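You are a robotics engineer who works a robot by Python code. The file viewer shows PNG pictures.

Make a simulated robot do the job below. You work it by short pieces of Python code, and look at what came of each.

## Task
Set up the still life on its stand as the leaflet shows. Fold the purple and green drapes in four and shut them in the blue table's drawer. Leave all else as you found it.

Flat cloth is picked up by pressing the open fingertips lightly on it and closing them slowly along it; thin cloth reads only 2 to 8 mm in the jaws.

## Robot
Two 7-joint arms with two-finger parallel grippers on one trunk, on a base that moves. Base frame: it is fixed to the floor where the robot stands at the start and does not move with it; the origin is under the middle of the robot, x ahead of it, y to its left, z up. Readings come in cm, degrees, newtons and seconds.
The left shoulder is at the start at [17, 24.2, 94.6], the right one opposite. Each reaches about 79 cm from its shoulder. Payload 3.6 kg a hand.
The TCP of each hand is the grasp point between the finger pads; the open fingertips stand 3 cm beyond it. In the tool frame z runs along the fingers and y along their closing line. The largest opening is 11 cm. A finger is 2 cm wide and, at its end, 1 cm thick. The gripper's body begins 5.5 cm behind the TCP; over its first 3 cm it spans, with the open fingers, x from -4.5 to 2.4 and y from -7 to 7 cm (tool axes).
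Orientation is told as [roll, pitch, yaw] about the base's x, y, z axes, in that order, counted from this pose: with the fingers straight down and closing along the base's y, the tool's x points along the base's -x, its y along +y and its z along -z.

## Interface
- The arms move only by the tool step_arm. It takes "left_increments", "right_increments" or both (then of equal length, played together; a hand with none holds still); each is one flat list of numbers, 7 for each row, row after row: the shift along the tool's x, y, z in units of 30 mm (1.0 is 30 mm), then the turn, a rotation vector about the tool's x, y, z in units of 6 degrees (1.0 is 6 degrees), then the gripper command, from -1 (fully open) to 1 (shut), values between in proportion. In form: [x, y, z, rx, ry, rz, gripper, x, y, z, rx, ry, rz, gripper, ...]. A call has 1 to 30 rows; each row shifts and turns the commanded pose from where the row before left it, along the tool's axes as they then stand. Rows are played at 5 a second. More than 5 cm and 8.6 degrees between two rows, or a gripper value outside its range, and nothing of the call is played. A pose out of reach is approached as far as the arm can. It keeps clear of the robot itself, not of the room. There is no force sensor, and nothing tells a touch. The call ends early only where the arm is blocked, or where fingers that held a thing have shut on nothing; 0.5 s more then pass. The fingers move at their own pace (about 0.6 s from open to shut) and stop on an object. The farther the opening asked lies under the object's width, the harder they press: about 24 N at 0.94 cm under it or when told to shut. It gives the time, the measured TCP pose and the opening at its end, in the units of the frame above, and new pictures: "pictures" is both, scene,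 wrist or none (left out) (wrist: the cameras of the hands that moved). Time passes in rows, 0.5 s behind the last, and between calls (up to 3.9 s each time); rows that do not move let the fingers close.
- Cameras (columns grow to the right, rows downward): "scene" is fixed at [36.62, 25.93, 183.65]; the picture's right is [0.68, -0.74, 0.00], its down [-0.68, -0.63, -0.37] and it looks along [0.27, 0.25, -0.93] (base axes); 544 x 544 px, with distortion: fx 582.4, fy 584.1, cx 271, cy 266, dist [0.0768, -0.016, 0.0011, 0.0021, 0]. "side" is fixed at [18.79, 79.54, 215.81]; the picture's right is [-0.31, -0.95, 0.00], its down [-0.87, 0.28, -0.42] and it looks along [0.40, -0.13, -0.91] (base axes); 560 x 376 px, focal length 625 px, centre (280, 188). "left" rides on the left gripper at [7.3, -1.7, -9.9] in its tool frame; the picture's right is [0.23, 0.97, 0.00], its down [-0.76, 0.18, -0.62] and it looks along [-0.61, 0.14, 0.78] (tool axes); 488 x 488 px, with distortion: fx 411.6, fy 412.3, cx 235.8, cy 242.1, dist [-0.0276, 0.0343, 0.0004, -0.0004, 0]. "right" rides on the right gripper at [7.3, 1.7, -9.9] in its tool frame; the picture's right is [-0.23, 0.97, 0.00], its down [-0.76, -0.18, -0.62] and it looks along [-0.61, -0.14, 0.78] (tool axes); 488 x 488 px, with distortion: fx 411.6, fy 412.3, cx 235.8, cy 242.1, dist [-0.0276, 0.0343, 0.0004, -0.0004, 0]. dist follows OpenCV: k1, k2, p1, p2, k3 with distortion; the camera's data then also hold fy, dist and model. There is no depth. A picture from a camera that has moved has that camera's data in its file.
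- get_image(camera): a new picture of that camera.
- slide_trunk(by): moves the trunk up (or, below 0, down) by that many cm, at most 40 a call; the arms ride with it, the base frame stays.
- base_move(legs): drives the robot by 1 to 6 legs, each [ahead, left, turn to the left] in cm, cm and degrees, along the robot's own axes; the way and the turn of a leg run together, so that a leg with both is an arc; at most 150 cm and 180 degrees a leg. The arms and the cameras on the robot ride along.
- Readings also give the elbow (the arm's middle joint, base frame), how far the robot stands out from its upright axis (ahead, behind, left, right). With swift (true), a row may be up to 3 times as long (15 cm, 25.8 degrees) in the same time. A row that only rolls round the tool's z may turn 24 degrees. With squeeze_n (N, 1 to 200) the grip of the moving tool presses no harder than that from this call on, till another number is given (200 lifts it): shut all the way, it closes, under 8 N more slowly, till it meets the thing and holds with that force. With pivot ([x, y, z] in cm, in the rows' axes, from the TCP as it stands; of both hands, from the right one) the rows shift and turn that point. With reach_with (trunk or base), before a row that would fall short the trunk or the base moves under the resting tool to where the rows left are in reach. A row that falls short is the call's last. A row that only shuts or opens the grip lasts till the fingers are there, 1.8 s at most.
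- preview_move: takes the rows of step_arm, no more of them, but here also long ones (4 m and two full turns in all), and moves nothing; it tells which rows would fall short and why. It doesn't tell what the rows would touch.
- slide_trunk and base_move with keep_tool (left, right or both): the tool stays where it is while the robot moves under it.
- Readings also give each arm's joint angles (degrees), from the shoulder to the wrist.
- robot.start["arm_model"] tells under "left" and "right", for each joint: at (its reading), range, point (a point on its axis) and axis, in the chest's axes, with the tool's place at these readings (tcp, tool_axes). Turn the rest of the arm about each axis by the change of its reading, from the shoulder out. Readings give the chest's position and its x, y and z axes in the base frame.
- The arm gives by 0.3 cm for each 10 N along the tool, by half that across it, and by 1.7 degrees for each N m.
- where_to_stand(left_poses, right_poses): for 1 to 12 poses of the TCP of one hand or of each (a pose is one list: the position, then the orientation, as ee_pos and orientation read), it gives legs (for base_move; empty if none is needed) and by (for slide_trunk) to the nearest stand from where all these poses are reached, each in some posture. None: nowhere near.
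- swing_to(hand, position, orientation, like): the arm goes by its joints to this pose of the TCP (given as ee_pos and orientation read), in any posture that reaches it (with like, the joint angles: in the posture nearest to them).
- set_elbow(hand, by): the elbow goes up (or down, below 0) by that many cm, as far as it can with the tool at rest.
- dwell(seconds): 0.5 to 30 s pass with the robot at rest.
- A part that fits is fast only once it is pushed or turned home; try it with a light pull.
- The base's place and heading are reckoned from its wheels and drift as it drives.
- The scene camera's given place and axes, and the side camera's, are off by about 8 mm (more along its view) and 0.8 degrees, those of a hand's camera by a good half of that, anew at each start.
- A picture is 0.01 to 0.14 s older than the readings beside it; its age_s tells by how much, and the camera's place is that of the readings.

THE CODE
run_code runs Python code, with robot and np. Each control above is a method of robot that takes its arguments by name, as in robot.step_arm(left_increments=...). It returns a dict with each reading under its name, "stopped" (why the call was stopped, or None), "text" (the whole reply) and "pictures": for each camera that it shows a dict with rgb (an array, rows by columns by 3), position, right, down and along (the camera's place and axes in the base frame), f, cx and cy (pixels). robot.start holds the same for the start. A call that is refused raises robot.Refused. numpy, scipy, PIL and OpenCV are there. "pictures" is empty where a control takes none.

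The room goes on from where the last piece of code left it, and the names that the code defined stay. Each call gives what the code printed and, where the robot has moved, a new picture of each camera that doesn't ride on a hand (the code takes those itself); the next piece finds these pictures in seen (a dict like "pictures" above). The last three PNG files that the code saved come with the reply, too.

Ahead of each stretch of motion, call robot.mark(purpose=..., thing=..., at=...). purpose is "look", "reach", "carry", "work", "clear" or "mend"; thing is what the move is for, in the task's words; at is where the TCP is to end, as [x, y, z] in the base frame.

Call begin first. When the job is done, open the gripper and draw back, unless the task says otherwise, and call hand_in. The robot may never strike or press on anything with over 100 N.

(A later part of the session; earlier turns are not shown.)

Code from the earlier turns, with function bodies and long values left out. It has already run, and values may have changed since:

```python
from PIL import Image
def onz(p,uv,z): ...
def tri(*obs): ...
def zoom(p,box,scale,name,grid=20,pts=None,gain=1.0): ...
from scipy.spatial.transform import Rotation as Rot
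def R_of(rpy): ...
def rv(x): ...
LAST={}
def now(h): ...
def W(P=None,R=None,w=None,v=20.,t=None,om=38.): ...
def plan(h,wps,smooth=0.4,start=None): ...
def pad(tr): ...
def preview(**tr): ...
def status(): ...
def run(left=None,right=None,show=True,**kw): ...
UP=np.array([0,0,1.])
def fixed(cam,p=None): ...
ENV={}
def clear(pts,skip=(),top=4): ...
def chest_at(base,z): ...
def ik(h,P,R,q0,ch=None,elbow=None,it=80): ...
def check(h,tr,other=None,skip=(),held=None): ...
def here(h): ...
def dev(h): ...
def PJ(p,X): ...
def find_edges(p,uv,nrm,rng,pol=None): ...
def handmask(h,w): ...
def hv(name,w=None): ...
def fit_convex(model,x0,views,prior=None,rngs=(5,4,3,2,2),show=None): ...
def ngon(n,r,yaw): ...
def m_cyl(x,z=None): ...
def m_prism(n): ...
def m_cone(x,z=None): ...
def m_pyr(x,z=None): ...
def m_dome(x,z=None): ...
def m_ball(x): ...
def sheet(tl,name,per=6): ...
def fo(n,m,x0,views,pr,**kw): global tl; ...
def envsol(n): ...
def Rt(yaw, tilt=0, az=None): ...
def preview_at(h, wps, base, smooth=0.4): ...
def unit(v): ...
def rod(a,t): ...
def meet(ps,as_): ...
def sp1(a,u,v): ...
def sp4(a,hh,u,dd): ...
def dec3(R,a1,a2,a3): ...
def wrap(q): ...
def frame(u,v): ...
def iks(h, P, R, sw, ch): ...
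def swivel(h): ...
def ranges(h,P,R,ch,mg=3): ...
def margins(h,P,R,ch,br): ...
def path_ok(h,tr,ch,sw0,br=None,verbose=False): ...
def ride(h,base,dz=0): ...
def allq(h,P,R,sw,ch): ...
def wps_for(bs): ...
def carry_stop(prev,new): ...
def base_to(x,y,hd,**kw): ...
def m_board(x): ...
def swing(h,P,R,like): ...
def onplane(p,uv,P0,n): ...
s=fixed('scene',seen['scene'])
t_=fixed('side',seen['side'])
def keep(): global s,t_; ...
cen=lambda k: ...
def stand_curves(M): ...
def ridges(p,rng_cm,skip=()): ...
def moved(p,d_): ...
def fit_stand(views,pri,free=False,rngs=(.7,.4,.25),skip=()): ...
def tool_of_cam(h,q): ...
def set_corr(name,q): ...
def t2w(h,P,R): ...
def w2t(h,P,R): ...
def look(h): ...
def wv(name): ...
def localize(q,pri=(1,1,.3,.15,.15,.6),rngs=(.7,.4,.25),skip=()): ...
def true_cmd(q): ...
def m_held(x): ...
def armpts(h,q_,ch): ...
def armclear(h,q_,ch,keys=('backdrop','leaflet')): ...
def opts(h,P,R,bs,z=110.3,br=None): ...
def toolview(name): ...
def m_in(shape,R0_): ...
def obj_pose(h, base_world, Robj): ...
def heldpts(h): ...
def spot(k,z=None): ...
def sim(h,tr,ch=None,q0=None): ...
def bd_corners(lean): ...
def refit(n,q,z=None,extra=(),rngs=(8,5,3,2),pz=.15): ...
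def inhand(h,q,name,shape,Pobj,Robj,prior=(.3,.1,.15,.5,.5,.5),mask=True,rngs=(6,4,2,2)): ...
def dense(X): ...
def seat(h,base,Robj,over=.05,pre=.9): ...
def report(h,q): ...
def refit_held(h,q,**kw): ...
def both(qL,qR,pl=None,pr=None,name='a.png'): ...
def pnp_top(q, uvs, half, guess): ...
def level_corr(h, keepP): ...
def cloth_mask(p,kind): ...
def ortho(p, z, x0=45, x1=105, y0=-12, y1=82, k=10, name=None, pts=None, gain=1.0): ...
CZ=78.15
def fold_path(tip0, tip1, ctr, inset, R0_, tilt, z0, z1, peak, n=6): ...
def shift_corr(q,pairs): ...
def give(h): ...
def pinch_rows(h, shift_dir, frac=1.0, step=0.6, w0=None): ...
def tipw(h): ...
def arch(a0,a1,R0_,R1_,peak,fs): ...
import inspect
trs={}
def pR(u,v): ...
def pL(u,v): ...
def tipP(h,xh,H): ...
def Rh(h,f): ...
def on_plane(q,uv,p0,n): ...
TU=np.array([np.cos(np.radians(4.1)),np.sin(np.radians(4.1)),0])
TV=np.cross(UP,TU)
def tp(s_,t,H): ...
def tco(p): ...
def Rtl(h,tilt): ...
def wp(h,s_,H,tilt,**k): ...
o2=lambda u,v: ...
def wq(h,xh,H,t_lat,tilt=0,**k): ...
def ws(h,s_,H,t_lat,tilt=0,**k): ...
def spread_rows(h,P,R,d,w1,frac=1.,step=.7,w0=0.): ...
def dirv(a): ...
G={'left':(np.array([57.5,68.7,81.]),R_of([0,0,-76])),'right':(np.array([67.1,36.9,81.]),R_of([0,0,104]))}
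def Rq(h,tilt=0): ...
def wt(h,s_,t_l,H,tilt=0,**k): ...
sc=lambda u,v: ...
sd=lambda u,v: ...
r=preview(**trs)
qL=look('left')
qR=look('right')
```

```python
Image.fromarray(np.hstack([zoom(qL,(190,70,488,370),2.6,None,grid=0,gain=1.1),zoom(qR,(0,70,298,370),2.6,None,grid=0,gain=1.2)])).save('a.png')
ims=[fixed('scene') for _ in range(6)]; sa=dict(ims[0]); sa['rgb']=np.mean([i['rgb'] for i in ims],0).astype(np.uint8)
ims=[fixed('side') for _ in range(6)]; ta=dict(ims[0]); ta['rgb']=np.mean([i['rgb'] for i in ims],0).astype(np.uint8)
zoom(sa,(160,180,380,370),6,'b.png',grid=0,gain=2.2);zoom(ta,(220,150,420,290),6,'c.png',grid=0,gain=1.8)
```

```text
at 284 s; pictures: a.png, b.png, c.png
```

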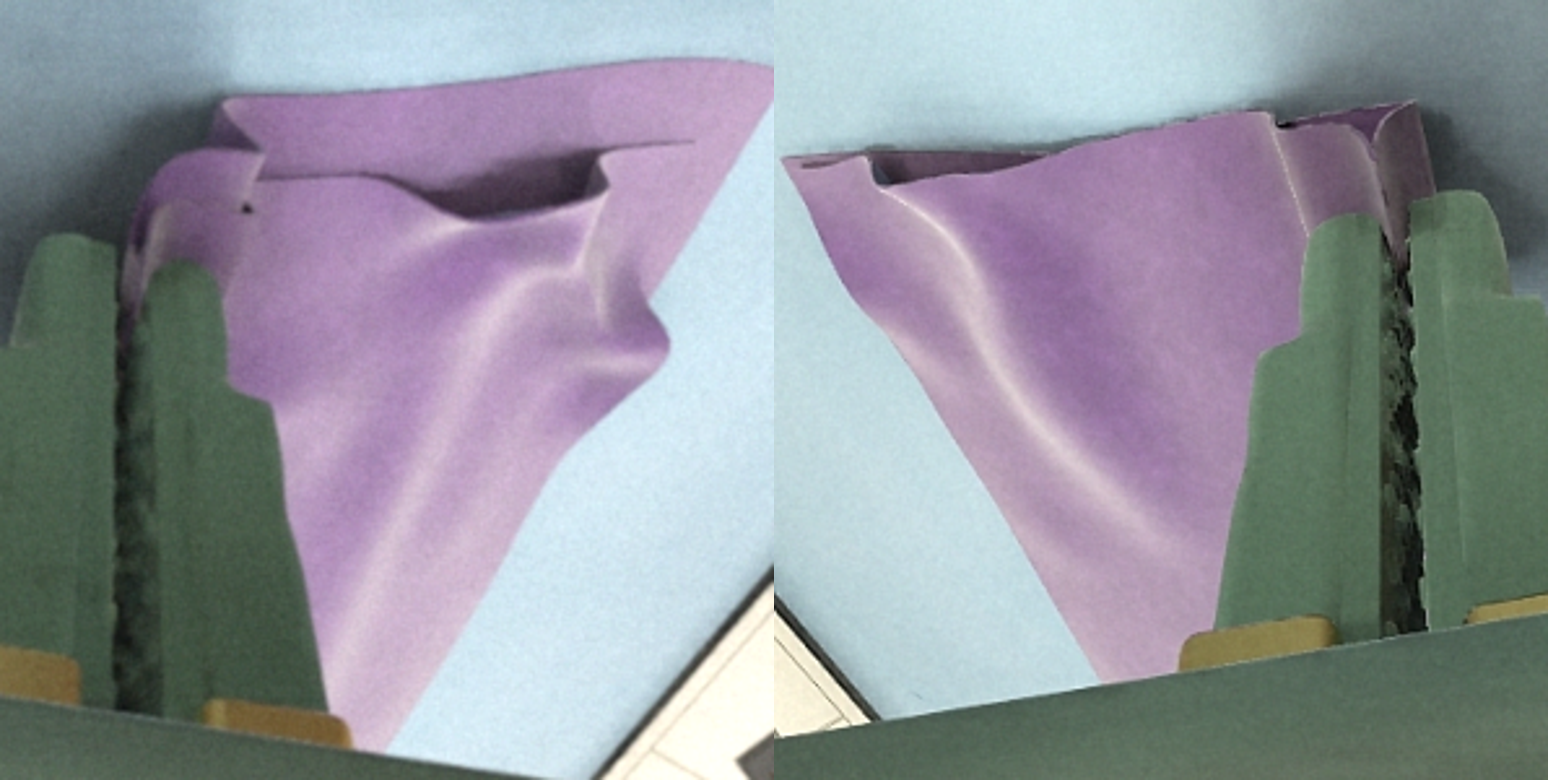

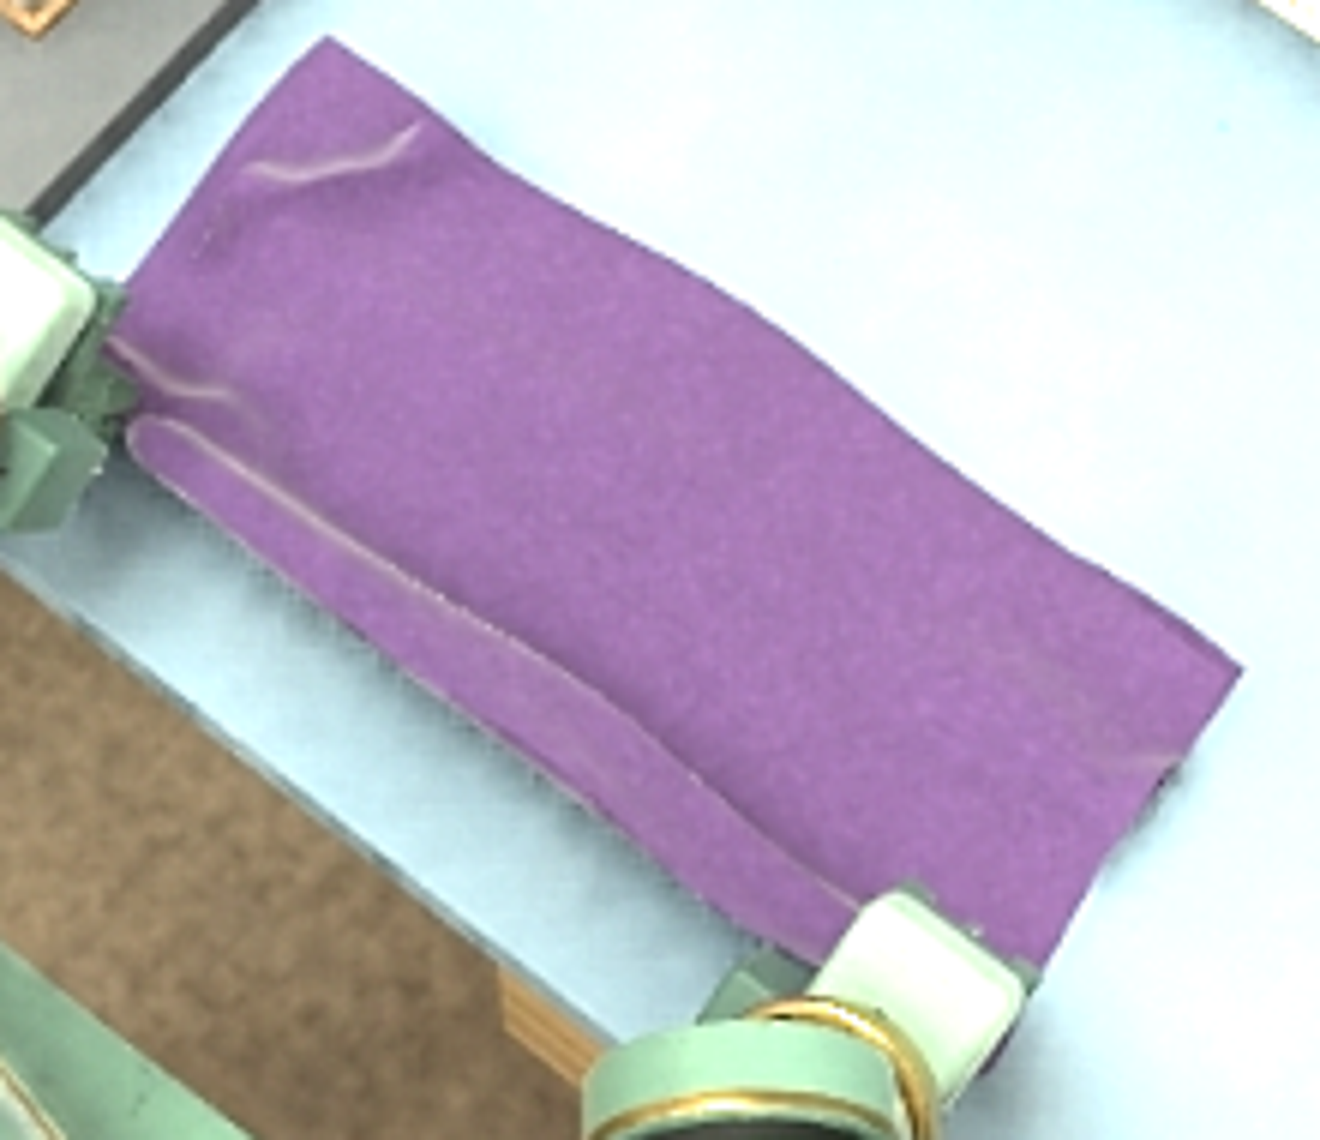

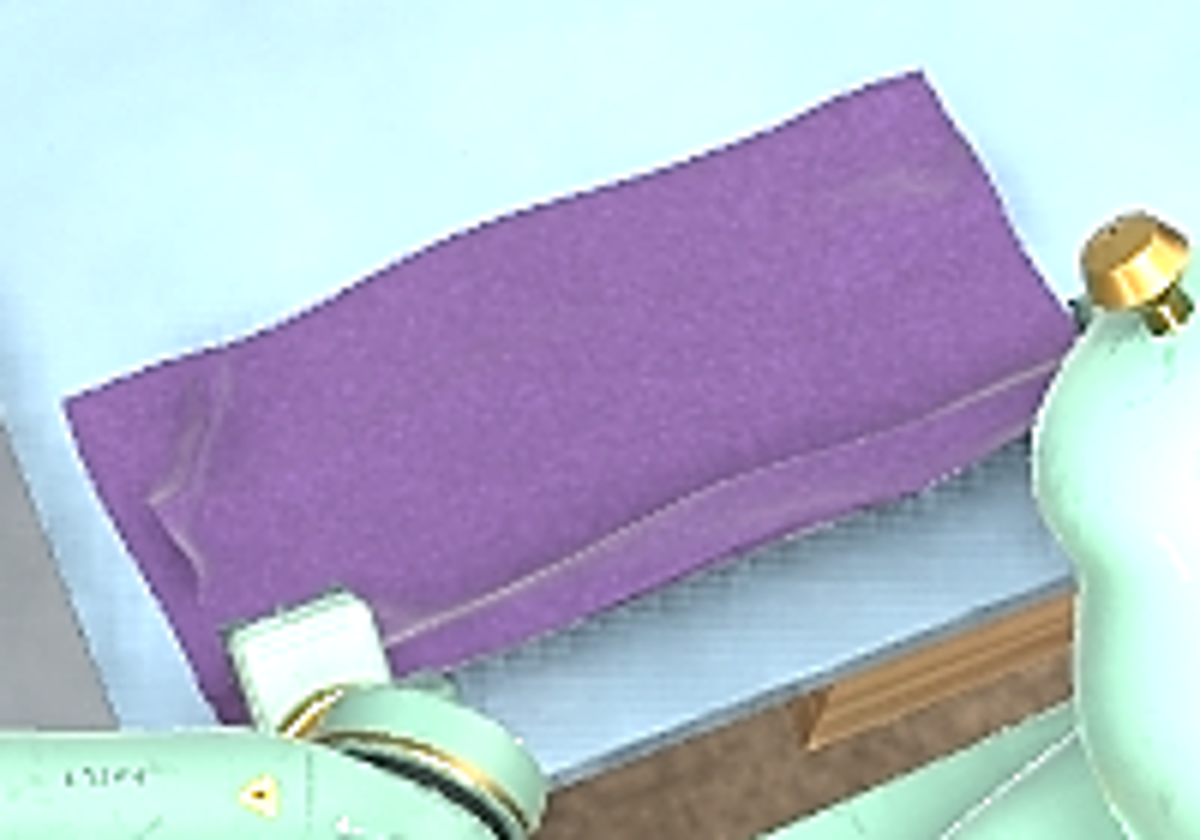

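```python
print(list(ENV)); HX=np.array([59.44,99.36,0.])
def hexpose(yaw,tilt,az,z=84.3,turn=0):
    # fingers close along the face normal at yaw+90; lean about the closing axis only
    R=R_of([0,0,yaw]); R=rv(R[:,1]*tilt)@R; tip=HX+UP*81.3
    R2=rv(UP*turn)@R; return tip-3*R2[:,2],R2
for yaw,turn in ((3.5,-29.7),(3.5,30.3),(-56.5,-29.7),(-56.5,30.3),(-116.5,30.3),(-116.5,-29.7)):
    for tilt in (-15,-8,0):
        tr=[(*w2t('left',*hexpose(yaw,tilt,0,turn=f*turn)),6.0) for f in (0,.33,.66,1)]
        print(yaw,turn,tilt,hexpose(yaw,tilt,0)[1][:,2].round(2),end=' ');check('left',tr,skip=('hex','stand','table'))
```

```text
['stand', 'rail', 'st1', 'st2', 'leaflet', 'backdrop', 'wcyl', 'cube', 'box', 'ring', 'cone', 'pyr', 'green', 'hex', 'ball', 'dome']
3.5 -29.7 -15 [ 0.26  0.02 -0.97] left 4 rows; least clearance: [(0.8, 'ball', 3), (2.6, 'cube', 3), (3.0, 'table', 0), (3.8, 'ring', 3), (4.7, 'cone', 0)]
3.5 -29.7 -8 [ 0.14  0.01 -0.99] left 4 rows; least clearance: [(0.4, 'ball', 3), (2.6, 'cube', 3), (3.2, 'table', 0), (3.4, 'ring', 3), (3.5, 'cone', 0), (3.8, 'wcyl', 0)]
3.5 -29.7 0 [ 0.  0. -1.] left 4 rows; least clearance: [(0.1, 'ball', 2), (2.3, 'cone', 0), (2.3, 'cube', 3), (2.5, 'wcyl', 0), (2.9, 'ring', 1), (3.3, 'table', 2)]
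3.5 30.3 -15 [ 0.26  0.02 -0.97] left 4 rows; least clearance: [(1.6, 'cone', 3), (2.2, 'wcyl', 3), (3.0, 'table', 0), (3.6, 'ball', 0), (3.7, 'dome', 3), (4.4, 'cube', 0)]
3.5 30.3 -8 [ 0.14  0.01 -0.99] left 4 rows; least clearance: [(0.8, 'cone', 3), (1.6, 'wcyl', 3), (2.4, 'ball', 0), (3.2, 'table', 0)]
3.5 30.3 0 [ 0.  0. -1.] left 4 rows; least clearance: [(0.3, 'cone', 2), (0.9, 'wcyl', 2), (1.1, 'ball', 0), (3.2, 'ring', 0), (3.3, 'table', 1)]
-56.5 -29.7 -15 [ 0.14 -0.22 -0.97] left 4 rows; least clearance: [(0.2, 'ball', 2), (1.3, 'cube', 2), (2.0, 'cone', 3), (2.0, 'ring', 2), (3.0, 'table', 0)]
-56.5 -29.7 -8 [ 0.08 -0.12 -0.99] left 4 rows; least clearance: [(0.1, 'ball', 2), (1.0, 'cone', 3), (1.4, 'cube', 2), (1.8, 'wcyl', 3), (2.5, 'ring', 1), (3.2, 'table', 0)]
-56.5 -29.7 0 [ 0.  0. -1.] left 4 rows; least clearance: [(0.2, 'cone', 3), (0.5, 'ball', 1), (0.8, 'wcyl', 3), (1.6, 'cube', 1)]
-56.5 30.3 -15 [ 0.14 -0.22 -0.97] left 4 rows; least clearance: [(0.7, 'ball', 0), (1.7, 'cube', 0), (2.8, 'ring', 0), (3.0, 'table', 0)]
-56.5 30.3 -8 [ 0.08 -0.12 -0.99] left 4 rows; least clearance: [(0.4, 'ball', 3), (1.7, 'cube', 0), (2.9, 'ring', 0), (3.2, 'table', 0)]
-56.5 30.3 0 [ 0.  0. -1.] left 4 rows; least clearance: [(0.2, 'ball', 3), (1.6, 'cube', 1), (2.8, 'cone', 0), (2.9, 'ring', 3), (2.9, 'wcyl', 0), (3.3, 'table', 1)]
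-116.5 30.3 -15 [-0.12 -0.23 -0.97] left 4 rows; least clearance: [(0.3, 'ball', 2), (1.3, 'cone', 1), (1.3, 'cube', 3), (1.9, 'wcyl', 0), (2.0, 'ring', 3), (3.0, 'table', 0)]
-116.5 30.3 -8 [-0.06 -0.12 -0.99] left 4 rows; least clearance: [(0.3, 'ball', 3), (0.8, 'cone', 2), (1.6, 'wcyl', 2), (1.8, 'cube', 3), (3.2, 'table', 0)]
-116.5 30.3 0 [ 0.  0. -1.] left 4 rows; least clearance: [(0.2, 'cone', 3), (0.8, 'wcyl', 3), (1.4, 'ball', 3), (2.4, 'cube', 3), (3.3, 'table', 0)]
-116.5 -29.7 -15 [-0.12 -0.23 -0.97] left 4 rows; least clearance: [(0.2, 'ball', 2), (0.3, 'cone', 3), (0.7, 'wcyl', 3), (3.0, 'table', 0)]
-116.5 -29.7 -8 [-0.06 -0.12 -0.99] left 4 rows; least clearance: [(0.5, 'ball', 3), (0.6, 'cone', 3), (0.8, 'wcyl', 3), (3.2, 'table', 0)]
-116.5 -29.7 0 [ 0.  0. -1.] left 4 rows; least clearance: [(1.1, 'cone', 2), (1.4, 'wcyl', 2), (2.1, 'ball', 2), (3.3, 'table', 0)]
at 284 s; pictures: none, as the robot has not moved
```

```python
def hexpose(yaw,tilt,turn=0):
    R=R_of([0,0,yaw]); R=rv(R[:,1]*tilt)@R; R2=rv(UP*turn)@R; return HX+UP*82.8-2*R2[:,2],R2
for yaw,turn in ((3.5,-29.7),(3.5,30.3)):
    for tilt in (-28,-38,-48):
        tr=[(*w2t('left',*hexpose(yaw,tilt,turn=f*turn)),6.0) for f in (0,.33,.66,1)]
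        print(yaw,turn,tilt,end=' ');check('left',tr,skip=('hex',))
for tilt in (-28,-38):
    P0,R0=hexpose(3.5,tilt); P,R=now('left')
    trL=plan('left',[W(w=2.0,t=.4),W(P-TU*2.5+UP*.3,Rq('left',18),t=.5),W(P-TU*2+UP*9+TV*2,Rq('left',10),t=.5),W(np.array([54,88,99.]),Rt(-35,15,0),w=6,t=.9),W(P0-R0[:,2]*6+UP*1,R0,t=.9)],smooth=.4)
    r=preview(left=trL); check('left',trL); o=sim('left',trL)
    o=sim('left',[(*w2t('left',*hexpose(3.5,tilt,turn=f*30.3)),6.0) for f in (0,.33,.66,1)],q0=o[-1][0])
```

```text
3.5 -29.7 -28 left 4 rows; least clearance: [(1.8, 'stand', 1), (2.3, 'ball', 3), (2.3, 'cube', 3), (3.4, 'table', 0), (5.2, 'green', 0)]
3.5 -29.7 -38 left 4 rows; least clearance: [(1.8, 'stand', 0), (2.2, 'cube', 3), (3.4, 'ball', 3), (3.4, 'table', 0), (5.2, 'green', 0)]
3.5 -29.7 -48 left 4 rows; least clearance: [(1.8, 'stand', 0), (2.2, 'cube', 3), (3.4, 'table', 0), (4.6, 'ball', 3), (4.9, 'ring', 2), (5.2, 'green', 0)]
3.5 30.3 -28 left 4 rows; least clearance: [(1.8, 'stand', 1), (3.1, 'dome', 3), (3.2, 'cone', 3), (3.4, 'table', 0), (4.0, 'cube', 0), (4.9, 'green', 1)]
3.5 30.3 -38 left 4 rows; least clearance: [(1.8, 'stand', 0), (2.4, 'dome', 3), (3.4, 'table', 0), (3.9, 'green', 3), (4.0, 'cube', 0)]
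3.5 30.3 -48 left 4 rows; least clearance: [(1.8, 'stand', 0), (1.9, 'dome', 3), (2.8, 'green', 3), (3.4, 'table', 0), (4.0, 'cube', 0)]
18 rows: left hand would fall short: row 9, 10, 11, 12 (row 9: joint 4 at its end (1 is at the shoulder); short by 2.8 cm and 6.0 degrees; another posture of the arm reaches the last pose; with reach_with the robot looks for a place from which the rows are in reach)
left 18 rows; least clearance: [(0.3, 'table', 3), (4.2, 'hex', 17), (4.9, 'stand', 0), (6.4, 'dome', 15), (7.2, 'ball', 17), (7.4, 'green', 16)]
left min-norm sim: end [ 125.  116. -134.  124.   80.  -63.   32.] elbow [ 18.67  99.86 112.78] arm clearance [21. 21. 22. 24. 25. 24. 23. 24. 24. 26. 29. 31. 31. 30. 29. 27. 26. 25.] err 2.27
left min-norm sim: end [ 150.  146. -146.  129.    6.  -60.   70.] elbow [15.58 89.39 98.86] arm clearance [29. 28. 28. 28.] err 18.02
18 rows: every row is in reach
left 18 rows; least clearance: [(0.3, 'table', 2), (3.2, 'stand', 5), (3.4, 'hex', 16), (5.8, 'dome', 15), (6.2, 'green', 15), (6.8, 'pyr', 6)]
left min-norm sim: end [  47.   99. -112.  119.   90.   59.  -44.] elbow [ 25.65 102.7  121.09] arm clearance [21. 21. 23. 25. 24. 23. 22. 23. 25. 28. 31. 33. 34. 35. 36. 36. 36. 36.] err 0.02
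left min-norm sim: end [  34.   58. -100.   90.   71.  139.  -89.] elbow [ 36.24  97.24 102.8 ] arm clearance [32. 31. 30. 28.] err 0.01
at 284 s; pictures: scene, side
```

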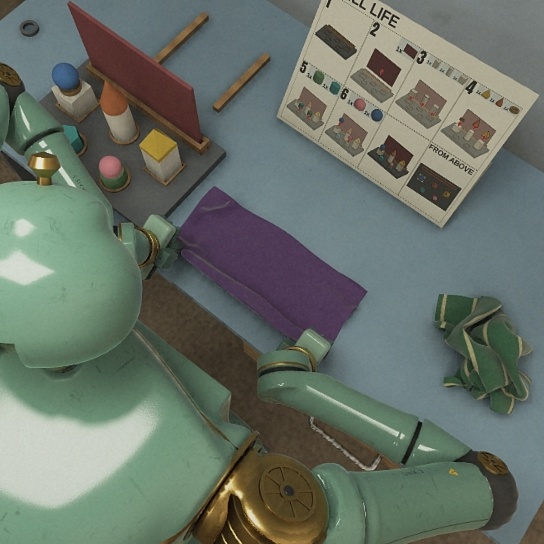

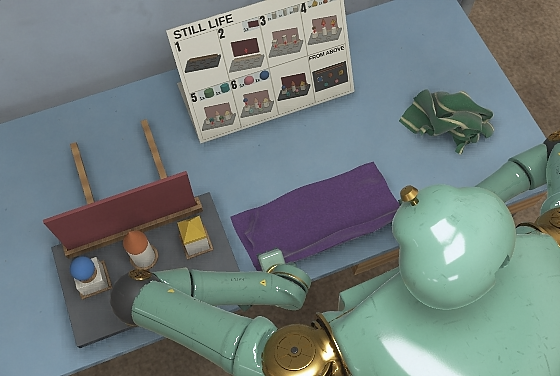

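```python
for b in ((10,45,4),(10,55,4),(25.9,47.1,35),(15,55,15)):
    for turn in (-29.7,0,30.3):
        print(b,turn); opts('left',*hexpose(3.5,-30,turn),b,120)
```

```text
(10, 45, 4) -29.7
(10, 45, 4) 0
(10, 45, 4) 30.3
(10, 55, 4) -29.7
(10, 55, 4) 0
(10, 55, 4) 30.3
(25.9, 47.1, 35) -29.7
(25.9, 47.1, 35) 0
(25.9, 47.1, 35) 30.3
(15, 55, 15) -29.7
(15, 55, 15) 0
(15, 55, 15) 30.3
at 284 s; pictures: none, as the robot has not moved
```

```python
for b in ((10,45,4),(10,55,4),(25.9,47.1,4.7),(25.9,47.1,35),(15,55,15)):
    for turn in (-29.7,0,30.3):
        print(b,turn,opts('left',*hexpose(3.5,-30,turn),b,120))
```

```text
(10, 45, 4) -29.7 L=58.9 | -10: m10 c31 (-153,-76,-113) | 10: m32 c31 (-131,-78,-119) | 30: m33 c31 (-108,-83,-122) | 50: m33 c31 (-85,-90,-123) | 70: m18 c31 (-63,-98,-121)
(10, 45, 4) 0 L=52.6 | -10: - | 10: - | 30: - | 50: m6 c32 (-42,-86,-165) | 70: m2 c32 (-21,-100,-154)
(10, 45, 4) 30.3 L=51.0 | -10: m21 c28 (-42,-79,150) | 10: m9 c28 (-24,-93,162) | 30: - | 50: m4 c28 (15,-114,-167) | 70: -
(10, 55, 4) -29.7 L=53.3 | -10: m14 c31 (-149,-52,-136) | 10: m24 c31 (-122,-59,-147) | 30: m19 c31 (-97,-70,-152) | 50: m20 c31 (-74,-83,-151) | 70: m2 c31 (-52,-98,-145)
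(10, 55, 4) 0 L=48.5 | -10: m13 c32 (-80,-53,158) | 10: m7 c32 (-61,-70,164) | 30: - | 50: - | 70: -
(10, 55, 4) 30.3 L=48.7 | -10: m18 c28 (-24,-102,153) | 10: m1 c28 (-2,-117,170) | 30: m0 c28 (21,-129,-171) | 50: m3 c28 (44,-136,-152) | 70: -
(25.9, 47.1, 4.7) -29.7 L=52.9 | -10: - | 10: m16 c31 (-147,-73,-123) | 30: m38 c31 (-124,-79,-133) | 50: m33 c31 (-101,-89,-138) | 70: m33 c31 (-78,-102,-138)
(25.9, 47.1, 4.7) 0 L=46.5 | -10: m8 c32 (-137,-42,-163) | 10: - | 30: - | 50: - | 70: m8 c32 (-42,-108,-163)
(25.9, 47.1, 4.7) 30.3 L=43.5 | -10: m23 c28 (-62,-76,148) | 10: m0 c28 (-43,-96,159) | 30: - | 50: m9 c28 (5,-136,-162) | 70: m2 c26 (41,-159,-130)
(25.9, 47.1, 35) -29.7 L=57.2 | -10: m7 c31 (-156,-70,-116) | 10: m30 c31 (-133,-73,-124) | 30: m40 c31 (-109,-79,-130) | 50: m16 c31 (-86,-88,-131) | 70: -
(25.9, 47.1, 35) 0 L=50.9 | -10: - | 10: - | 30: - | 50: m3 c32 (-42,-89,-168) | 70: -
(25.9, 47.1, 35) 30.3 L=49.2 | -10: m22 c28 (-42,-82,149) | 10: m9 c28 (-23,-97,162) | 30: - | 50: - | 70: -
(15, 55, 15) -29.7 L=52.9 | -10: m14 c31 (-149,-51,-137) | 10: m22 c31 (-121,-58,-149) | 30: m17 c31 (-96,-69,-154) | 50: m19 c31 (-74,-83,-152) | 70: -
(15, 55, 15) 0 L=48.2 | -10: m14 c32 (-79,-54,157) | 10: m8 c32 (-60,-71,163) | 30: - | 50: - | 70: -
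(15, 55, 15) 30.3 L=48.6 | -10: m17 c28 (-23,-104,154) | 10: m1 c28 (-1,-119,170) | 30: m2 c28 (23,-131,-169) | 50: - | 70: -
at 284 s; pictures: none, as the robot has not moved
```

```python
def hexpose(yaw,tilt,turn=0):
    R=R_of([0,0,yaw]); R=rv(R[:,1]*tilt)@R; R2=rv(UP*turn)@R; return HX+UP*82.8-2*R2[:,2],R2
for tilt in (20,28,36):
  for turn in (-29.7,30.3):
    tr=[(*w2t('left',*hexpose(-176.5,tilt,turn=f*turn)),6.0) for f in (0,.33,.66,1)]
    print(tilt,turn,hexpose(-176.5,tilt)[1][:,2].round(2),end=' ');check('left',tr,skip=('hex',))
for b in ((10,45,4),(25.9,47.1,4.7)):
    for turn in (-29.7,0,30.3):
        print(b,turn,opts('left',*hexpose(-176.5,28,turn),b,120))
P0,R0=hexpose(-176.5,28); P,R=now('left')
trL=plan('left',[W(w=2.0,t=.4),W(P-TU*2.5+UP*.3,Rq('left',18),t=.5),W(P-TU*1+UP*9+TV*2,Rq('left',5),t=.5),W(np.array([57,86,99.]),Rt(-135,10,0),w=6,t=1.),W(P0-R0[:,2]*6+UP*1,R0,t=1.)],smooth=.4)
r=preview(left=trL); check('left',trL); o=sim('left',trL)
o=sim('left',[(*w2t('left',*hexpose(-176.5,28,turn=f*30.3)),6.0) for f in (0,.33,.66,1)],q0=o[-1][0])
```

```text
20 -29.7 [-0.71 -0.13 -0.69] left 4 rows; least clearance: [(0.0, 'cone', 1), (0.1, 'backdrop', 0), (0.1, 'ball', 0), (0.1, 'ring', 0)]
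20 30.3 [-0.71 -0.13 -0.69] left 4 rows; least clearance: [(0.0, 'backdrop', 1), (0.1, 'ball', 0), (0.1, 'cone', 0), (0.1, 'ring', 0), (0.1, 'wcyl', 2), (0.5, 'cube', 3)]
28 -29.7 [-0.61 -0.11 -0.79] left 4 rows; least clearance: [(0.0, 'cone', 1), (0.1, 'ball', 1), (0.2, 'backdrop', 0), (0.2, 'wcyl', 2), (0.3, 'ring', 1)]
28 30.3 [-0.61 -0.11 -0.79] left 4 rows; least clearance: [(0.0, 'cone', 2), (0.1, 'ball', 2), (0.1, 'wcyl', 2), (0.2, 'backdrop', 0), (0.7, 'cube', 3)]
36 -29.7 [-0.49 -0.09 -0.87] left 4 rows; least clearance: [(0.1, 'ball', 0), (0.1, 'cone', 0), (0.4, 'wcyl', 0), (0.6, 'backdrop', 0), (1.2, 'ring', 2)]
36 30.3 [-0.49 -0.09 -0.87] left 4 rows; least clearance: [(0.1, 'ball', 0), (0.1, 'cone', 0), (0.2, 'wcyl', 1), (0.6, 'backdrop', 0), (1.3, 'ring', 2)]
(10, 45, 4) -29.7 L=65.2 | -10: - | 10: - | 30: - | 50: - | 70: -
(10, 45, 4) 0 L=68.5 | -10: - | 10: - | 30: - | 50: - | 70: -
(10, 45, 4) 30.3 L=69.2 | -10: - | 10: - | 30: - | 50: - | 70: -
(25.9, 47.1, 4.7) -29.7 L=51.3 | -10: m9 c-0 (126,-154,-124) | 10: m33 c-0 (125,-130,-138) | 30: m23 c-0 (129,-111,-148) | 50: - | 70: -
(25.9, 47.1, 4.7) 0 L=55.0 | -10: m12 c-1 (137,-151,-110) | 10: m24 c-1 (139,-131,-124) | 30: m17 c-1 (146,-115,-135) | 50: m2 c-1 (157,-102,-147) | 70: -
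(25.9, 47.1, 4.7) 30.3 L=56.5 | -10: m20 c1 (143,-142,-98) | 10: m14 c1 (149,-126,-110) | 30: m4 c1 (159,-113,-121) | 50: - | 70: -
19 rows: left hand would fall short: row 11, 12, 13, 14 (row 11: joint 4 at its end (1 is at the shoulder); short by 0.9 cm and 3.0 degrees; another posture of the arm reaches the last pose; with reach_with the robot looks for a place from which the rows are in reach)
left 19 rows; least clearance: [(0.0, 'backdrop', 18), (0.2, 'ball', 18), (0.2, 'cone', 17), (0.4, 'table', 2), (1.3, 'wcyl', 18), (3.1, 'stand', 4)]
left min-norm sim: end [ 101.   46. -138.   53.  163. -117. -141.] elbow [ 51.84  94.62 119.25] arm clearance [21. 21. 21. 19. 20. 22. 23. 24. 24. 25. 25. 23. 22. 21. 14.  8.  4.  2.  2.] err 4.87
left min-norm sim: end [ 120.   81. -146.  109.   87.  -61. -171.] elbow [ 34.6  102.8  120.23] arm clearance [16. 15. 15. 14.] err 35.95
at 284 s; pictures: scene, side
```

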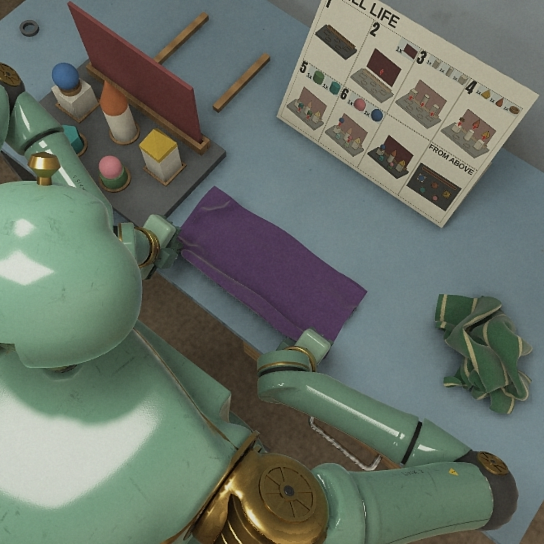

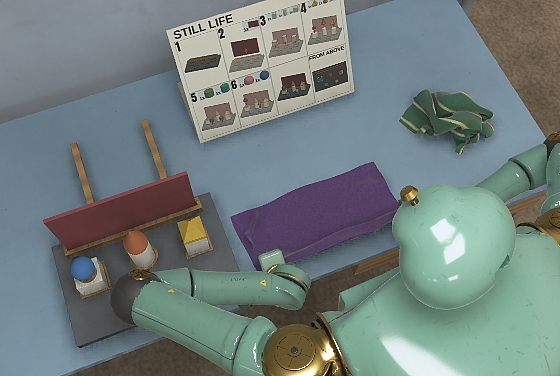

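```python
import types,dis
def gl(fn):
    out=set()
    def rec(co):
        for i in dis.get_instructions(co):
            if i.opname in('LOAD_GLOBAL','LOAD_NAME'): out.add(i.argval)
        for k in co.co_consts:
            if isinstance(k,types.CodeType): rec(k)
    rec(fn.__code__); return out
G_=globals(); use={}
for k,v in list(G_.items()):
    if isinstance(v,types.FunctionType) and v.__globals__ is G_:
        for g in gl(v):
            if g in G_ and not isinstance(G_[g],(types.FunctionType,types.ModuleType,type)): use.setdefault(g,[]).append(k)
for g,v in use.items(): print(g,v[:7])
```

```text
R0 ['R_of', 'rpy_of']
CUR_STOP ['addview', 'base_to', 'corrT', '_base_to']
VIEWS ['addview', 'viewpose', 'cal', 'solve', 'hv', 'set_corr', 'look']
PAR ['handcam', 'stopT', 'viewpose', 'getpt', 'solve', 'corrT', 'carry_stop']
STOPS ['stopT', 'carry_stop', '_base_to']
LEVEL ['getpt', 'solve']
OBS ['solve', 'ob']
im_left ['solve', 'handmask']
SIG ['solve']
LINEOBS ['solve']
EXTRA ['solve']
FOBS ['solve']
RAYC ['solve']
LAST ['upd', 'chest', 'meas', 'status', 'run', 'preview_at', 'swivel']
robot ['snap', 'preview', 'run', 'fixed', 'preview_at', '_base_to', 'swing']
AM ['fk', 'ik']
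CMD ['resync', 'now', 'plan', 'rows_of', 'status', 'run', 'here']
REF ['corrT']
CORR ['w2t', 't2w', 'set_corr', 'look', 'base_w', 'level_corr', 'shift_corr']
GRIP ['plan', 'run', 'here', 'preview_at', 'ride', 'pinch_rows']
_HP ['handpts']
ENV ['clear', 'envsol', 'armclear']
TZ ['clear', 'm_cyl', 'm_prism', 'm_cone', 'm_pyr', 'm_dome', 'm']
CIRC ['m_cyl', 'm_dome', 'stand_curves', 'm']
SPH ['m_dome', 'm_ball', 'm']
SOL ['fo', 'envsol', 'refit']
tl ['fo']
GEO ['iks', 'swivel', 'ranges', 'allq', 'armpts', 'opts']
UP ['iks', 'swivel', 'stand_curves', 'ridges', 'bd_corners', 'fold_path', 'arch']
SW ['margins', 'path_ok']
Pg ['wps_for']
TA ['wps_for']
s ['keep']
HIST ['keep']
t_ ['keep']
SM ['ridges', 'fit_stand', 'spot']
NV ['look']
q ['m_held']
HELD ['obj_pose', 'heldpts', 'inhand', 'report', 'refit_held']
STZ ['spot', 'bd_corners']
SLOT ['bd_corners']
Vs ['bd_corners']
Us ['bd_corners']
TV ['Rq', 'tp', 'tco', 'Rtl']
LT ['wp']
CU ['tipP']
lat ['tipP']
CV ['tipP']
NR ['tipP']
R1 ['Rh']
A0 ['Rh', 'Rtl']
CZ ['on_plane', 'o2']
E0 ['tp', 'tco']
TU ['tp', 'tco']
SE ['wq']
HX ['hexpose']
at 284 s; pictures: none, as the robot has not moved
```

```python
R0=np.diag([-1.,1,-1])
def R_of(rpy,_R=np.diag([-1.,1,-1])): return Rot.from_euler('xyz',rpy,degrees=True).as_matrix()@_R
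def rpy_of(R,_R=np.diag([-1.,1,-1])): return Rot.from_matrix(R@_R.T).as_euler('xyz',degrees=True)
status()
for yaw,tilt in ((-176.5,20),(-176.5,30),(3.5,-28)):
  for turn in (-29.7,30.3):
    tr=[(*w2t('left',*hexpose(yaw,tilt,turn=f*turn)),6.0) for f in (0,.33,.66,1)]
    print(tilt,turn,hexpose(yaw,tilt)[1][:,2].round(2),end=' ');check('left',tr,skip=('hex',))
for yaw,tilt in ((-176.5,28),(3.5,-28)):
  for b in ((10,45,4),(25.9,47.1,4.7)):
    for turn in (-29.7,0,30.3):
        print(yaw,b,turn,opts('left',*hexpose(yaw,tilt,turn),b,120))
```

```text
left world [57.02 68.04 82.03] [ 28.2  -0.1 -86.2] meas-cmd [ 0.03 -0.03  0.13] [-0.1 -0.2 -0.3] w 0.26 q [78.3, 42.7, -125.8, 136.1, 43.2, -95.3, 51.0] elb [51.42, 93.0, 110.31]
right world [59.3  34.76 81.95] [-28.3   0.   93.9] meas-cmd [-0.08  0.    0.05] [-0.  -0.4 -0.1] w 0.22 q [59.0, 44.4, -104.9, 136.2, 47.3, -108.5, 46.5] elb [54.41, 5.3, 104.39]
t 283.7 base [25.93, 47.14, 4.7] chest [30.5, 47.51, 120.32]
20 -29.7 [ 0.34  0.02 -0.94] left 4 rows; least clearance: [(1.9, 'stand', 0), (2.3, 'cube', 3), (2.5, 'ball', 3), (3.5, 'table', 0), (5.2, 'green', 0)]
20 30.3 [ 0.34  0.02 -0.94] left 4 rows; least clearance: [(1.9, 'stand', 0), (3.1, 'dome', 3), (3.5, 'table', 0), (3.6, 'cone', 3), (4.1, 'cube', 0), (4.9, 'green', 1)]
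30 -29.7 [ 0.5   0.03 -0.87] left 4 rows; least clearance: [(1.8, 'stand', 1), (2.3, 'cube', 3), (3.4, 'table', 0), (3.7, 'ball', 3), (4.8, 'ring', 2), (5.2, 'green', 0)]
30 30.3 [ 0.5   0.03 -0.87] left 4 rows; least clearance: [(1.8, 'stand', 1), (2.6, 'dome', 3), (3.4, 'table', 0), (3.8, 'green', 3), (4.0, 'cube', 0)]
-28 -29.7 [ 0.47  0.03 -0.88] left 4 rows; least clearance: [(1.8, 'stand', 1), (2.3, 'ball', 3), (2.3, 'cube', 3), (3.4, 'table', 0), (5.2, 'green', 0)]
-28 30.3 [ 0.47  0.03 -0.88] left 4 rows; least clearance: [(1.8, 'stand', 1), (3.1, 'dome', 3), (3.2, 'cone', 3), (3.4, 'table', 0), (4.0, 'cube', 0), (4.9, 'green', 1)]
-176.5 (10, 45, 4) -29.7 L=52.5 | -10: m14 c20 (106,-66,157) | 10: m20 c20 (118,-52,151) | 30: m26 c20 (137,-39,139) | 50: - | 70: m1 c20 (-152,-31,92)
-176.5 (10, 45, 4) 0 L=48.7 | -10: m16 c22 (80,-61,-155) | 10: m19 c22 (85,-46,-152) | 30: m19 c22 (91,-30,-151) | 50: m2 c22 (103,-14,-157) | 70: m6 c22 (-149,-4,104)
-176.5 (10, 45, 4) 30.3 L=47.2 | -10: m55 c20 (64,-73,-106) | 10: m55 c20 (68,-60,-99) | 30: m17 c20 (70,-46,-92) | 50: m2 c20 (69,-31,-83) | 70: m6 c20 (59,-17,-65)
-176.5 (25.9, 47.1, 4.7) -29.7 L=41.9 | -10: m9 c20 (98,-69,162) | 10: m13 c20 (103,-49,158) | 30: m22 c20 (112,-31,149) | 50: m18 c20 (145,-14,119) | 70: m28 c20 (-130,-16,45)
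-176.5 (25.9, 47.1, 4.7) 0 L=37.7 | -10: m18 c22 (73,-65,-153) | 10: m18 c22 (69,-48,-145) | 30: m30 c22 (60,-31,-132) | 50: m30 c22 (31,-17,-98) | 70: m26 c22 (-24,-18,-30)
-176.5 (25.9, 47.1, 4.7) 30.3 L=35.3 | -10: m24 c20 (57,-78,-103) | 10: m24 c20 (53,-65,-91) | 30: m24 c20 (47,-53,-75) | 50: m24 c20 (35,-42,-55) | 70: m20 c20 (17,-36,-26)
3.5 (10, 45, 4) -29.7 L=52.5 | -10: m57 c20 (106,-66,-22) | 10: m45 c20 (118,-52,-28) | 30: m26 c20 (137,-39,-40) | 50: - | 70: m1 c20 (-152,-31,-87)
3.5 (10, 45, 4) 0 L=48.7 | -10: m60 c21 (80,-61,24) | 10: m60 c21 (85,-46,27) | 30: m19 c21 (91,-30,28) | 50: m2 c21 (103,-14,22) | 70: m6 c21 (-149,-4,-75)
3.5 (10, 45, 4) 30.3 L=47.2 | -10: m55 c20 (64,-73,73) | 10: m55 c20 (68,-60,80) | 30: m17 c20 (70,-46,87) | 50: m2 c20 (69,-31,96) | 70: m6 c20 (59,-17,114)
3.5 (25.9, 47.1, 4.7) -29.7 L=41.8 | -10: m39 c20 (98,-69,-17) | 10: m22 c20 (103,-49,-21) | 30: m40 c20 (112,-31,-30) | 50: m18 c20 (145,-14,-60) | 70: m28 c20 (-130,-16,-134)
3.5 (25.9, 47.1, 4.7) 0 L=37.7 | -10: m30 c21 (73,-65,26) | 10: m18 c21 (69,-48,34) | 30: m30 c22 (60,-31,47) | 50: m30 c22 (31,-17,81) | 70: m22 c21 (-24,-18,149)
3.5 (25.9, 47.1, 4.7) 30.3 L=35.3 | -10: m24 c20 (57,-78,76) | 10: m24 c20 (54,-65,88) | 30: m24 c20 (47,-53,104) | 50: m24 c20 (35,-42,124) | 70: m18 c20 (17,-36,153)
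at 284 s; pictures: none, as the robot has not moved
```

```python
Ph,Rhx=hexpose(3.5,-26); P,R=now('left')
trL=plan('left',[W(w=2.0,t=.5),W(P-TU*2.0+UP*.5,Rq('left',18),t=.5),W(P+UP*9+TV*1,Rq('left',0),t=.6),W(np.array([56,83,96.]),Rt(-45,0,0),w=6.2,t=.9),W(np.array([54.5,96,94.]),Rt(-5,20,3),t=.8),W(Ph-Rhx[:,2]*5.5,Rhx,t=.5)],smooth=.4)
P,R=now('right')
trR=plan('right',[W(w=2.0,t=.5),W(P-TU*2.0+UP*.5,Rq('right',18),t=.5),W(P+UP*9-TV*2,Rq('right',5),t=.6),W(np.array([68,18,101.]),Rq('right',0),w=4,t=1.4)],smooth=.4)
r=preview(left=trL,right=trR); check('left',trL); o=sim('left',trL); check('right',trR); o2_=sim('right',trR)
o=sim('left',[(*w2t('left',*hexpose(3.5,-26,turn=f*30.3)),6.0) for f in (0,.33,.66,1)],q0=o[-1][0])
```

```text
21 rows: every row is in reach
left 21 rows; least clearance: [(0.4, 'table', 2), (2.9, 'hex', 20), (4.9, 'stand', 0), (6.2, 'dome', 18), (6.7, 'cube', 20), (6.7, 'green', 19)]
left min-norm sim: end [ 121.  111. -135.  122.   79.  -59.   34.] elbow [ 20.48 100.93 114.5 ] arm clearance [21. 21. 21. 21. 21. 21. 22. 22. 21. 20. 20. 21. 21. 22. 23. 24. 25. 25. 25. 24. 24.] err 0.02
right 17 rows; least clearance: [(0.4, 'table', 2), (34.1, 'leaflet', 14), (35.6, 'stand', 0), (40.0, 'box', 0), (40.0, 'pyr', 4), (46.7, 'backdrop', 10)]
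right min-norm sim: end [  92.   74.  -83.  123.  126. -113.   -2.] elbow [ 48.08  -4.6  119.28] arm clearance [47. 47. 47. 47. 47. 47. 46. 46. 45. 45. 44. 44. 44. 44. 44. 44. 44.] err 0.02
left min-norm sim: end [ 115.   89. -146.  118.   53.  -57.   98.] elbow [ 30.48 103.03 118.34] arm clearance [21. 21. 20. 19.] err 0.02
at 284 s; pictures: scene, side
```

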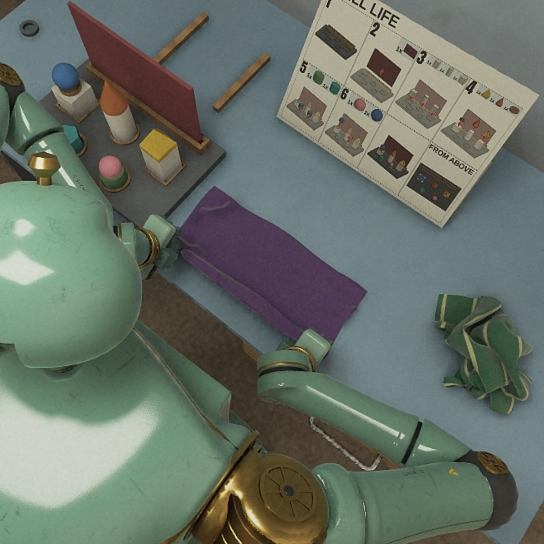

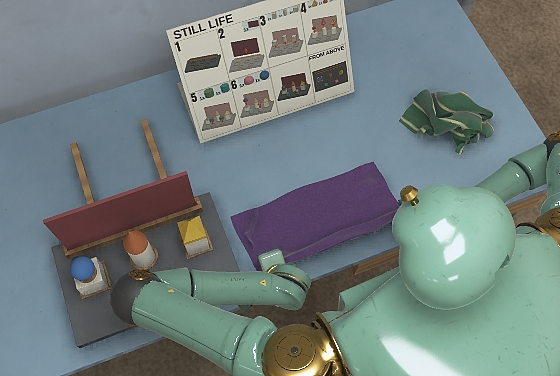

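```python
for h in ('left','right'):
    P,R=now(h)
    trs[h]=plan(h,[W(w=2.2,t=.5),W(P-TU*2.0+UP*.5,Rq(h,18),t=.5),W(P+UP*9+TV*(1 if h=='left' else -3),Rq(h,0),t=.6)],smooth=.3)
robot.mark(purpose='clear',thing='purple drape',at=[float(x) for x in trs['left'][-1][0]])
run(**trs)
keep();qL=look('left');qR=look('right')
Image.fromarray(np.hstack([zoom(qL,(0,0,488,400),1.5,None,grid=0,gain=1.2),zoom(qR,(0,0,488,400),1.5,None,grid=0,gain=1.3)])).save('a.png')
ortho(s,CZ,45,100,25,80,14,'b.png',gain=1.7)
```

```text
left world [56.93 69.   91.08] [  0.1   0.1 -86. ] meas-cmd [ 0.01 -0.07  0.18] [ 0.1 -0.1 -0.1] w 2.26 q [101.0, 47.4, -117.4, 135.5, 97.5, -84.5, 23.1] elb [51.7, 94.8, 120.11]
right world [59.56 31.67 90.87] [-0.3  0.1 94.2] meas-cmd [-0.04 -0.1  -0.02] [-0.1 -0.4  0.2] w 2.18 q [78.7, 52.8, -92.8, 137.3, 101.7, -104.7, 29.6] elb [56.2, 2.21, 113.1]
t 286.6 base [25.93, 47.14, 4.7] chest [30.52, 47.49, 120.31]
at 287 s; pictures: scene, side, a.png, b.png
```

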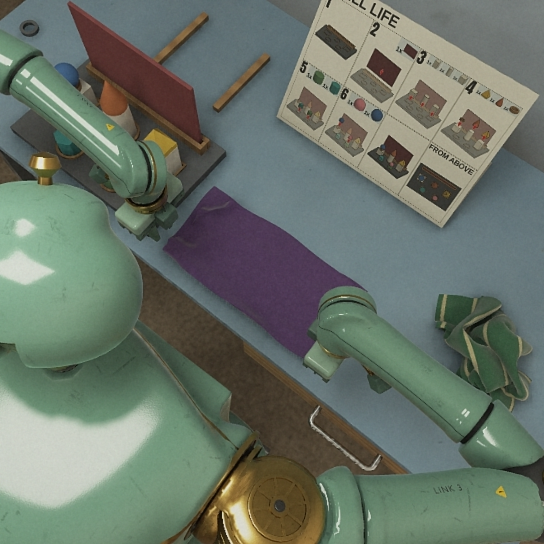

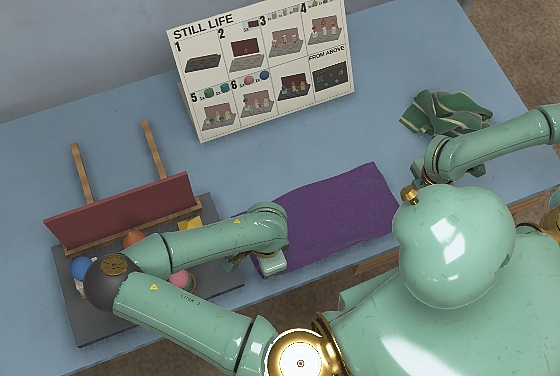

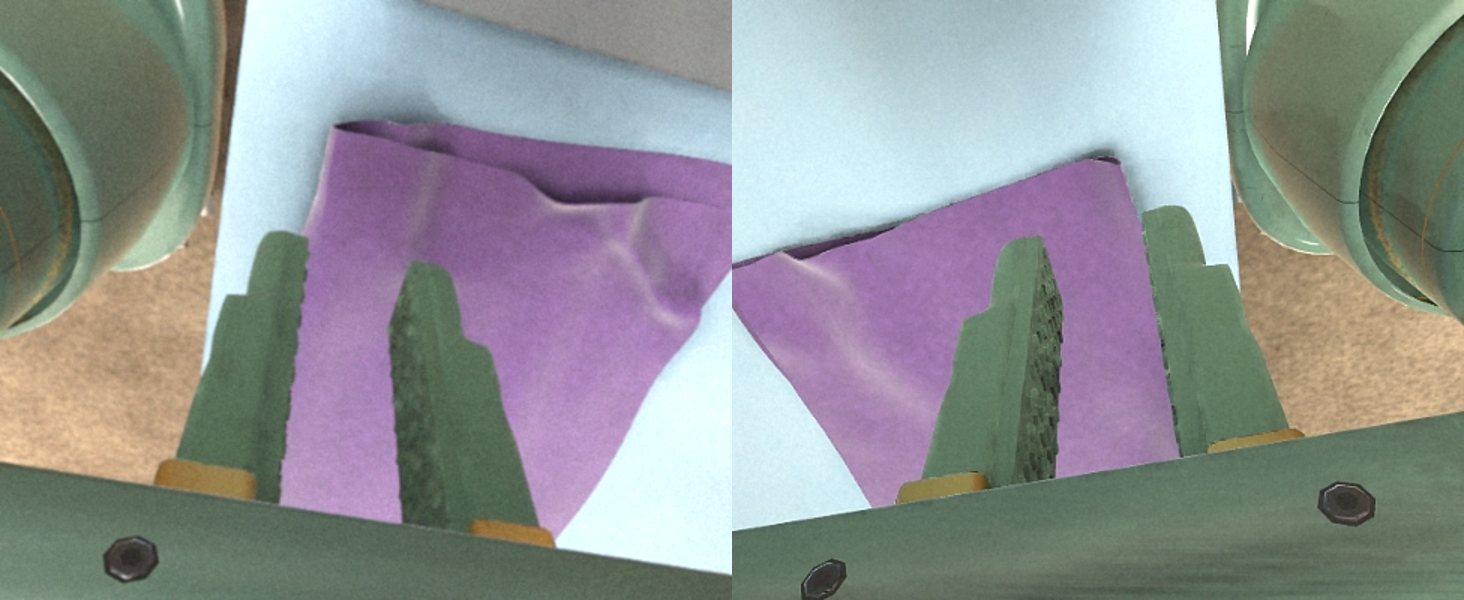

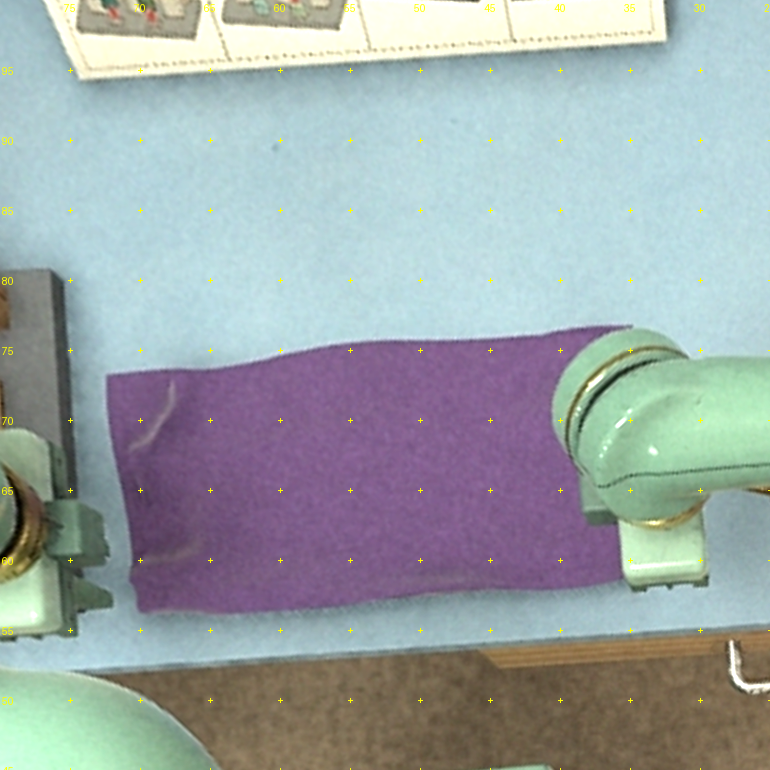

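```python
Ph,Rhx=hexpose(3.5,-28)
trL=plan('left',[W(np.array([56,83,96.]),Rt(-45,0,0),w=6.2,t=.9),W(np.array([54.5,96,94.]),Rt(-5,20,3),t=.8),W(Ph-Rhx[:,2]*5.5,Rhx,t=.5)],smooth=.4)
r=preview(left=trL); check('left',trL); o=sim('left',trL)
o=sim('left',[(*w2t('left',*hexpose(3.5,-28,turn=f*-29.7)),6.0) for f in (0,.33,.66,1)],q0=o[-1][0])
if 'every row' in r['text']:
    robot.mark(purpose='reach',thing='teal prism',at=[float(x) for x in Ph])
    run(left=trL)
qL=look('left')
def hexpts(c,a0,z): return np.array([c+dirv(a0+30+60*k)*4.37/np.sqrt(3)+UP*z for k in range(6)])
zoom(qL,(60,0,460,400),2.5,'a.png',grid=20,pts=PJ(qL,np.vstack([hexpts(HX,33.5,83.92),hexpts(HX,33.5,80.6)])))
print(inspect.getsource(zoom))
```

```text
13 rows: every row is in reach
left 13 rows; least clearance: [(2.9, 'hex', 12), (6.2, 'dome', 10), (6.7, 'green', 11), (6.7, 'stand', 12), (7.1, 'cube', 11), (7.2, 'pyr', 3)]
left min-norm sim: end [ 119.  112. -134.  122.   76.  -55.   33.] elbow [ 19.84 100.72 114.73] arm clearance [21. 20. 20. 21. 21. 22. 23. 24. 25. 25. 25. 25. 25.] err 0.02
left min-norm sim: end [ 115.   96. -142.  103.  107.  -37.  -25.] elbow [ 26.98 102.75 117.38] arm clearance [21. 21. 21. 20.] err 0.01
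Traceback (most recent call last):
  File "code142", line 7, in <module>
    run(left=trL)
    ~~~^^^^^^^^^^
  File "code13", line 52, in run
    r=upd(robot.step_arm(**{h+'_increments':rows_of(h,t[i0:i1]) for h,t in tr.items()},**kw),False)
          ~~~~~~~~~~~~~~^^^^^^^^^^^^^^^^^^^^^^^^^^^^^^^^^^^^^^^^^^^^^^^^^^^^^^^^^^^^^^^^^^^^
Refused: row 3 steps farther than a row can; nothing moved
at 287 s; pictures: scene, side
```

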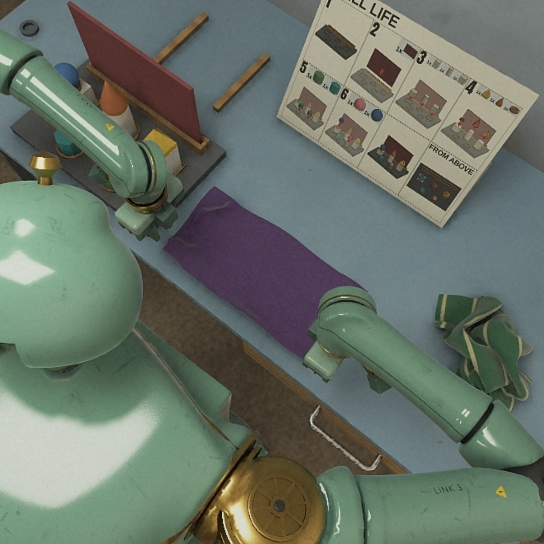

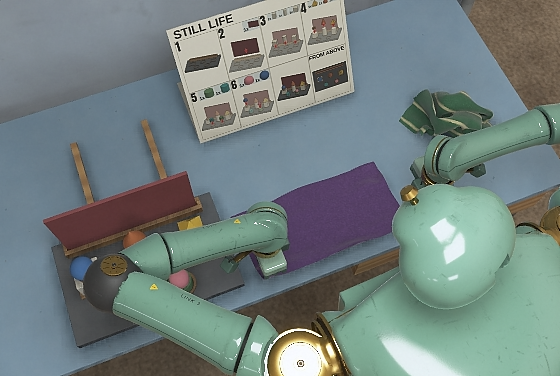

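```python
trL=plan('left',[W(np.array([56,83,96.]),Rt(-45,0,0),w=6.2),W(np.array([54.5,96,94.]),Rt(-5,20,3)),W(Ph-Rhx[:,2]*5.5,Rhx,t=.5)],smooth=.4)
r=preview(left=trL)
if 'every row' in r['text']:
    robot.mark(purpose='reach',thing='teal prism',at=[float(x) for x in Ph])
    run(left=trL)
qL=look('left')
def hexpts(c,a0,z): return np.array([c+dirv(a0+30+60*k)*4.37/np.sqrt(3)+UP*z for k in range(6)])
zoom(qL,(60,0,460,400),2.5,'a.png',grid=20,pts=PJ(qL,np.vstack([hexpts(HX,33.5,83.92),hexpts(HX,33.5,80.6)])))
```

```text
16 rows: every row is in reach
left world [55.96 99.08 89.6 ] [  0.3 -27.9   3.3] meas-cmd [ 0.03 -0.07  0.18] [ 0.3  0.1 -0. ] w 6.14 q [108.4, 108.7, -126.6, 122.7, 74.3, -50.8, 35.5] elb [20.71, 101.4, 117.0]
right world [59.54 31.69 90.87] [-0.4  0.1 94.2] meas-cmd [-0.06 -0.08 -0.02] [-0.1 -0.5  0.2] w 2.18 q [78.6, 52.8, -92.8, 137.2, 101.5, -104.7, 29.6] elb [56.2, 2.21, 113.1]
t 290.0 base [25.93, 47.14, 4.7] chest [30.48, 47.52, 120.35]
at 290 s; pictures: scene, side, a.png
```

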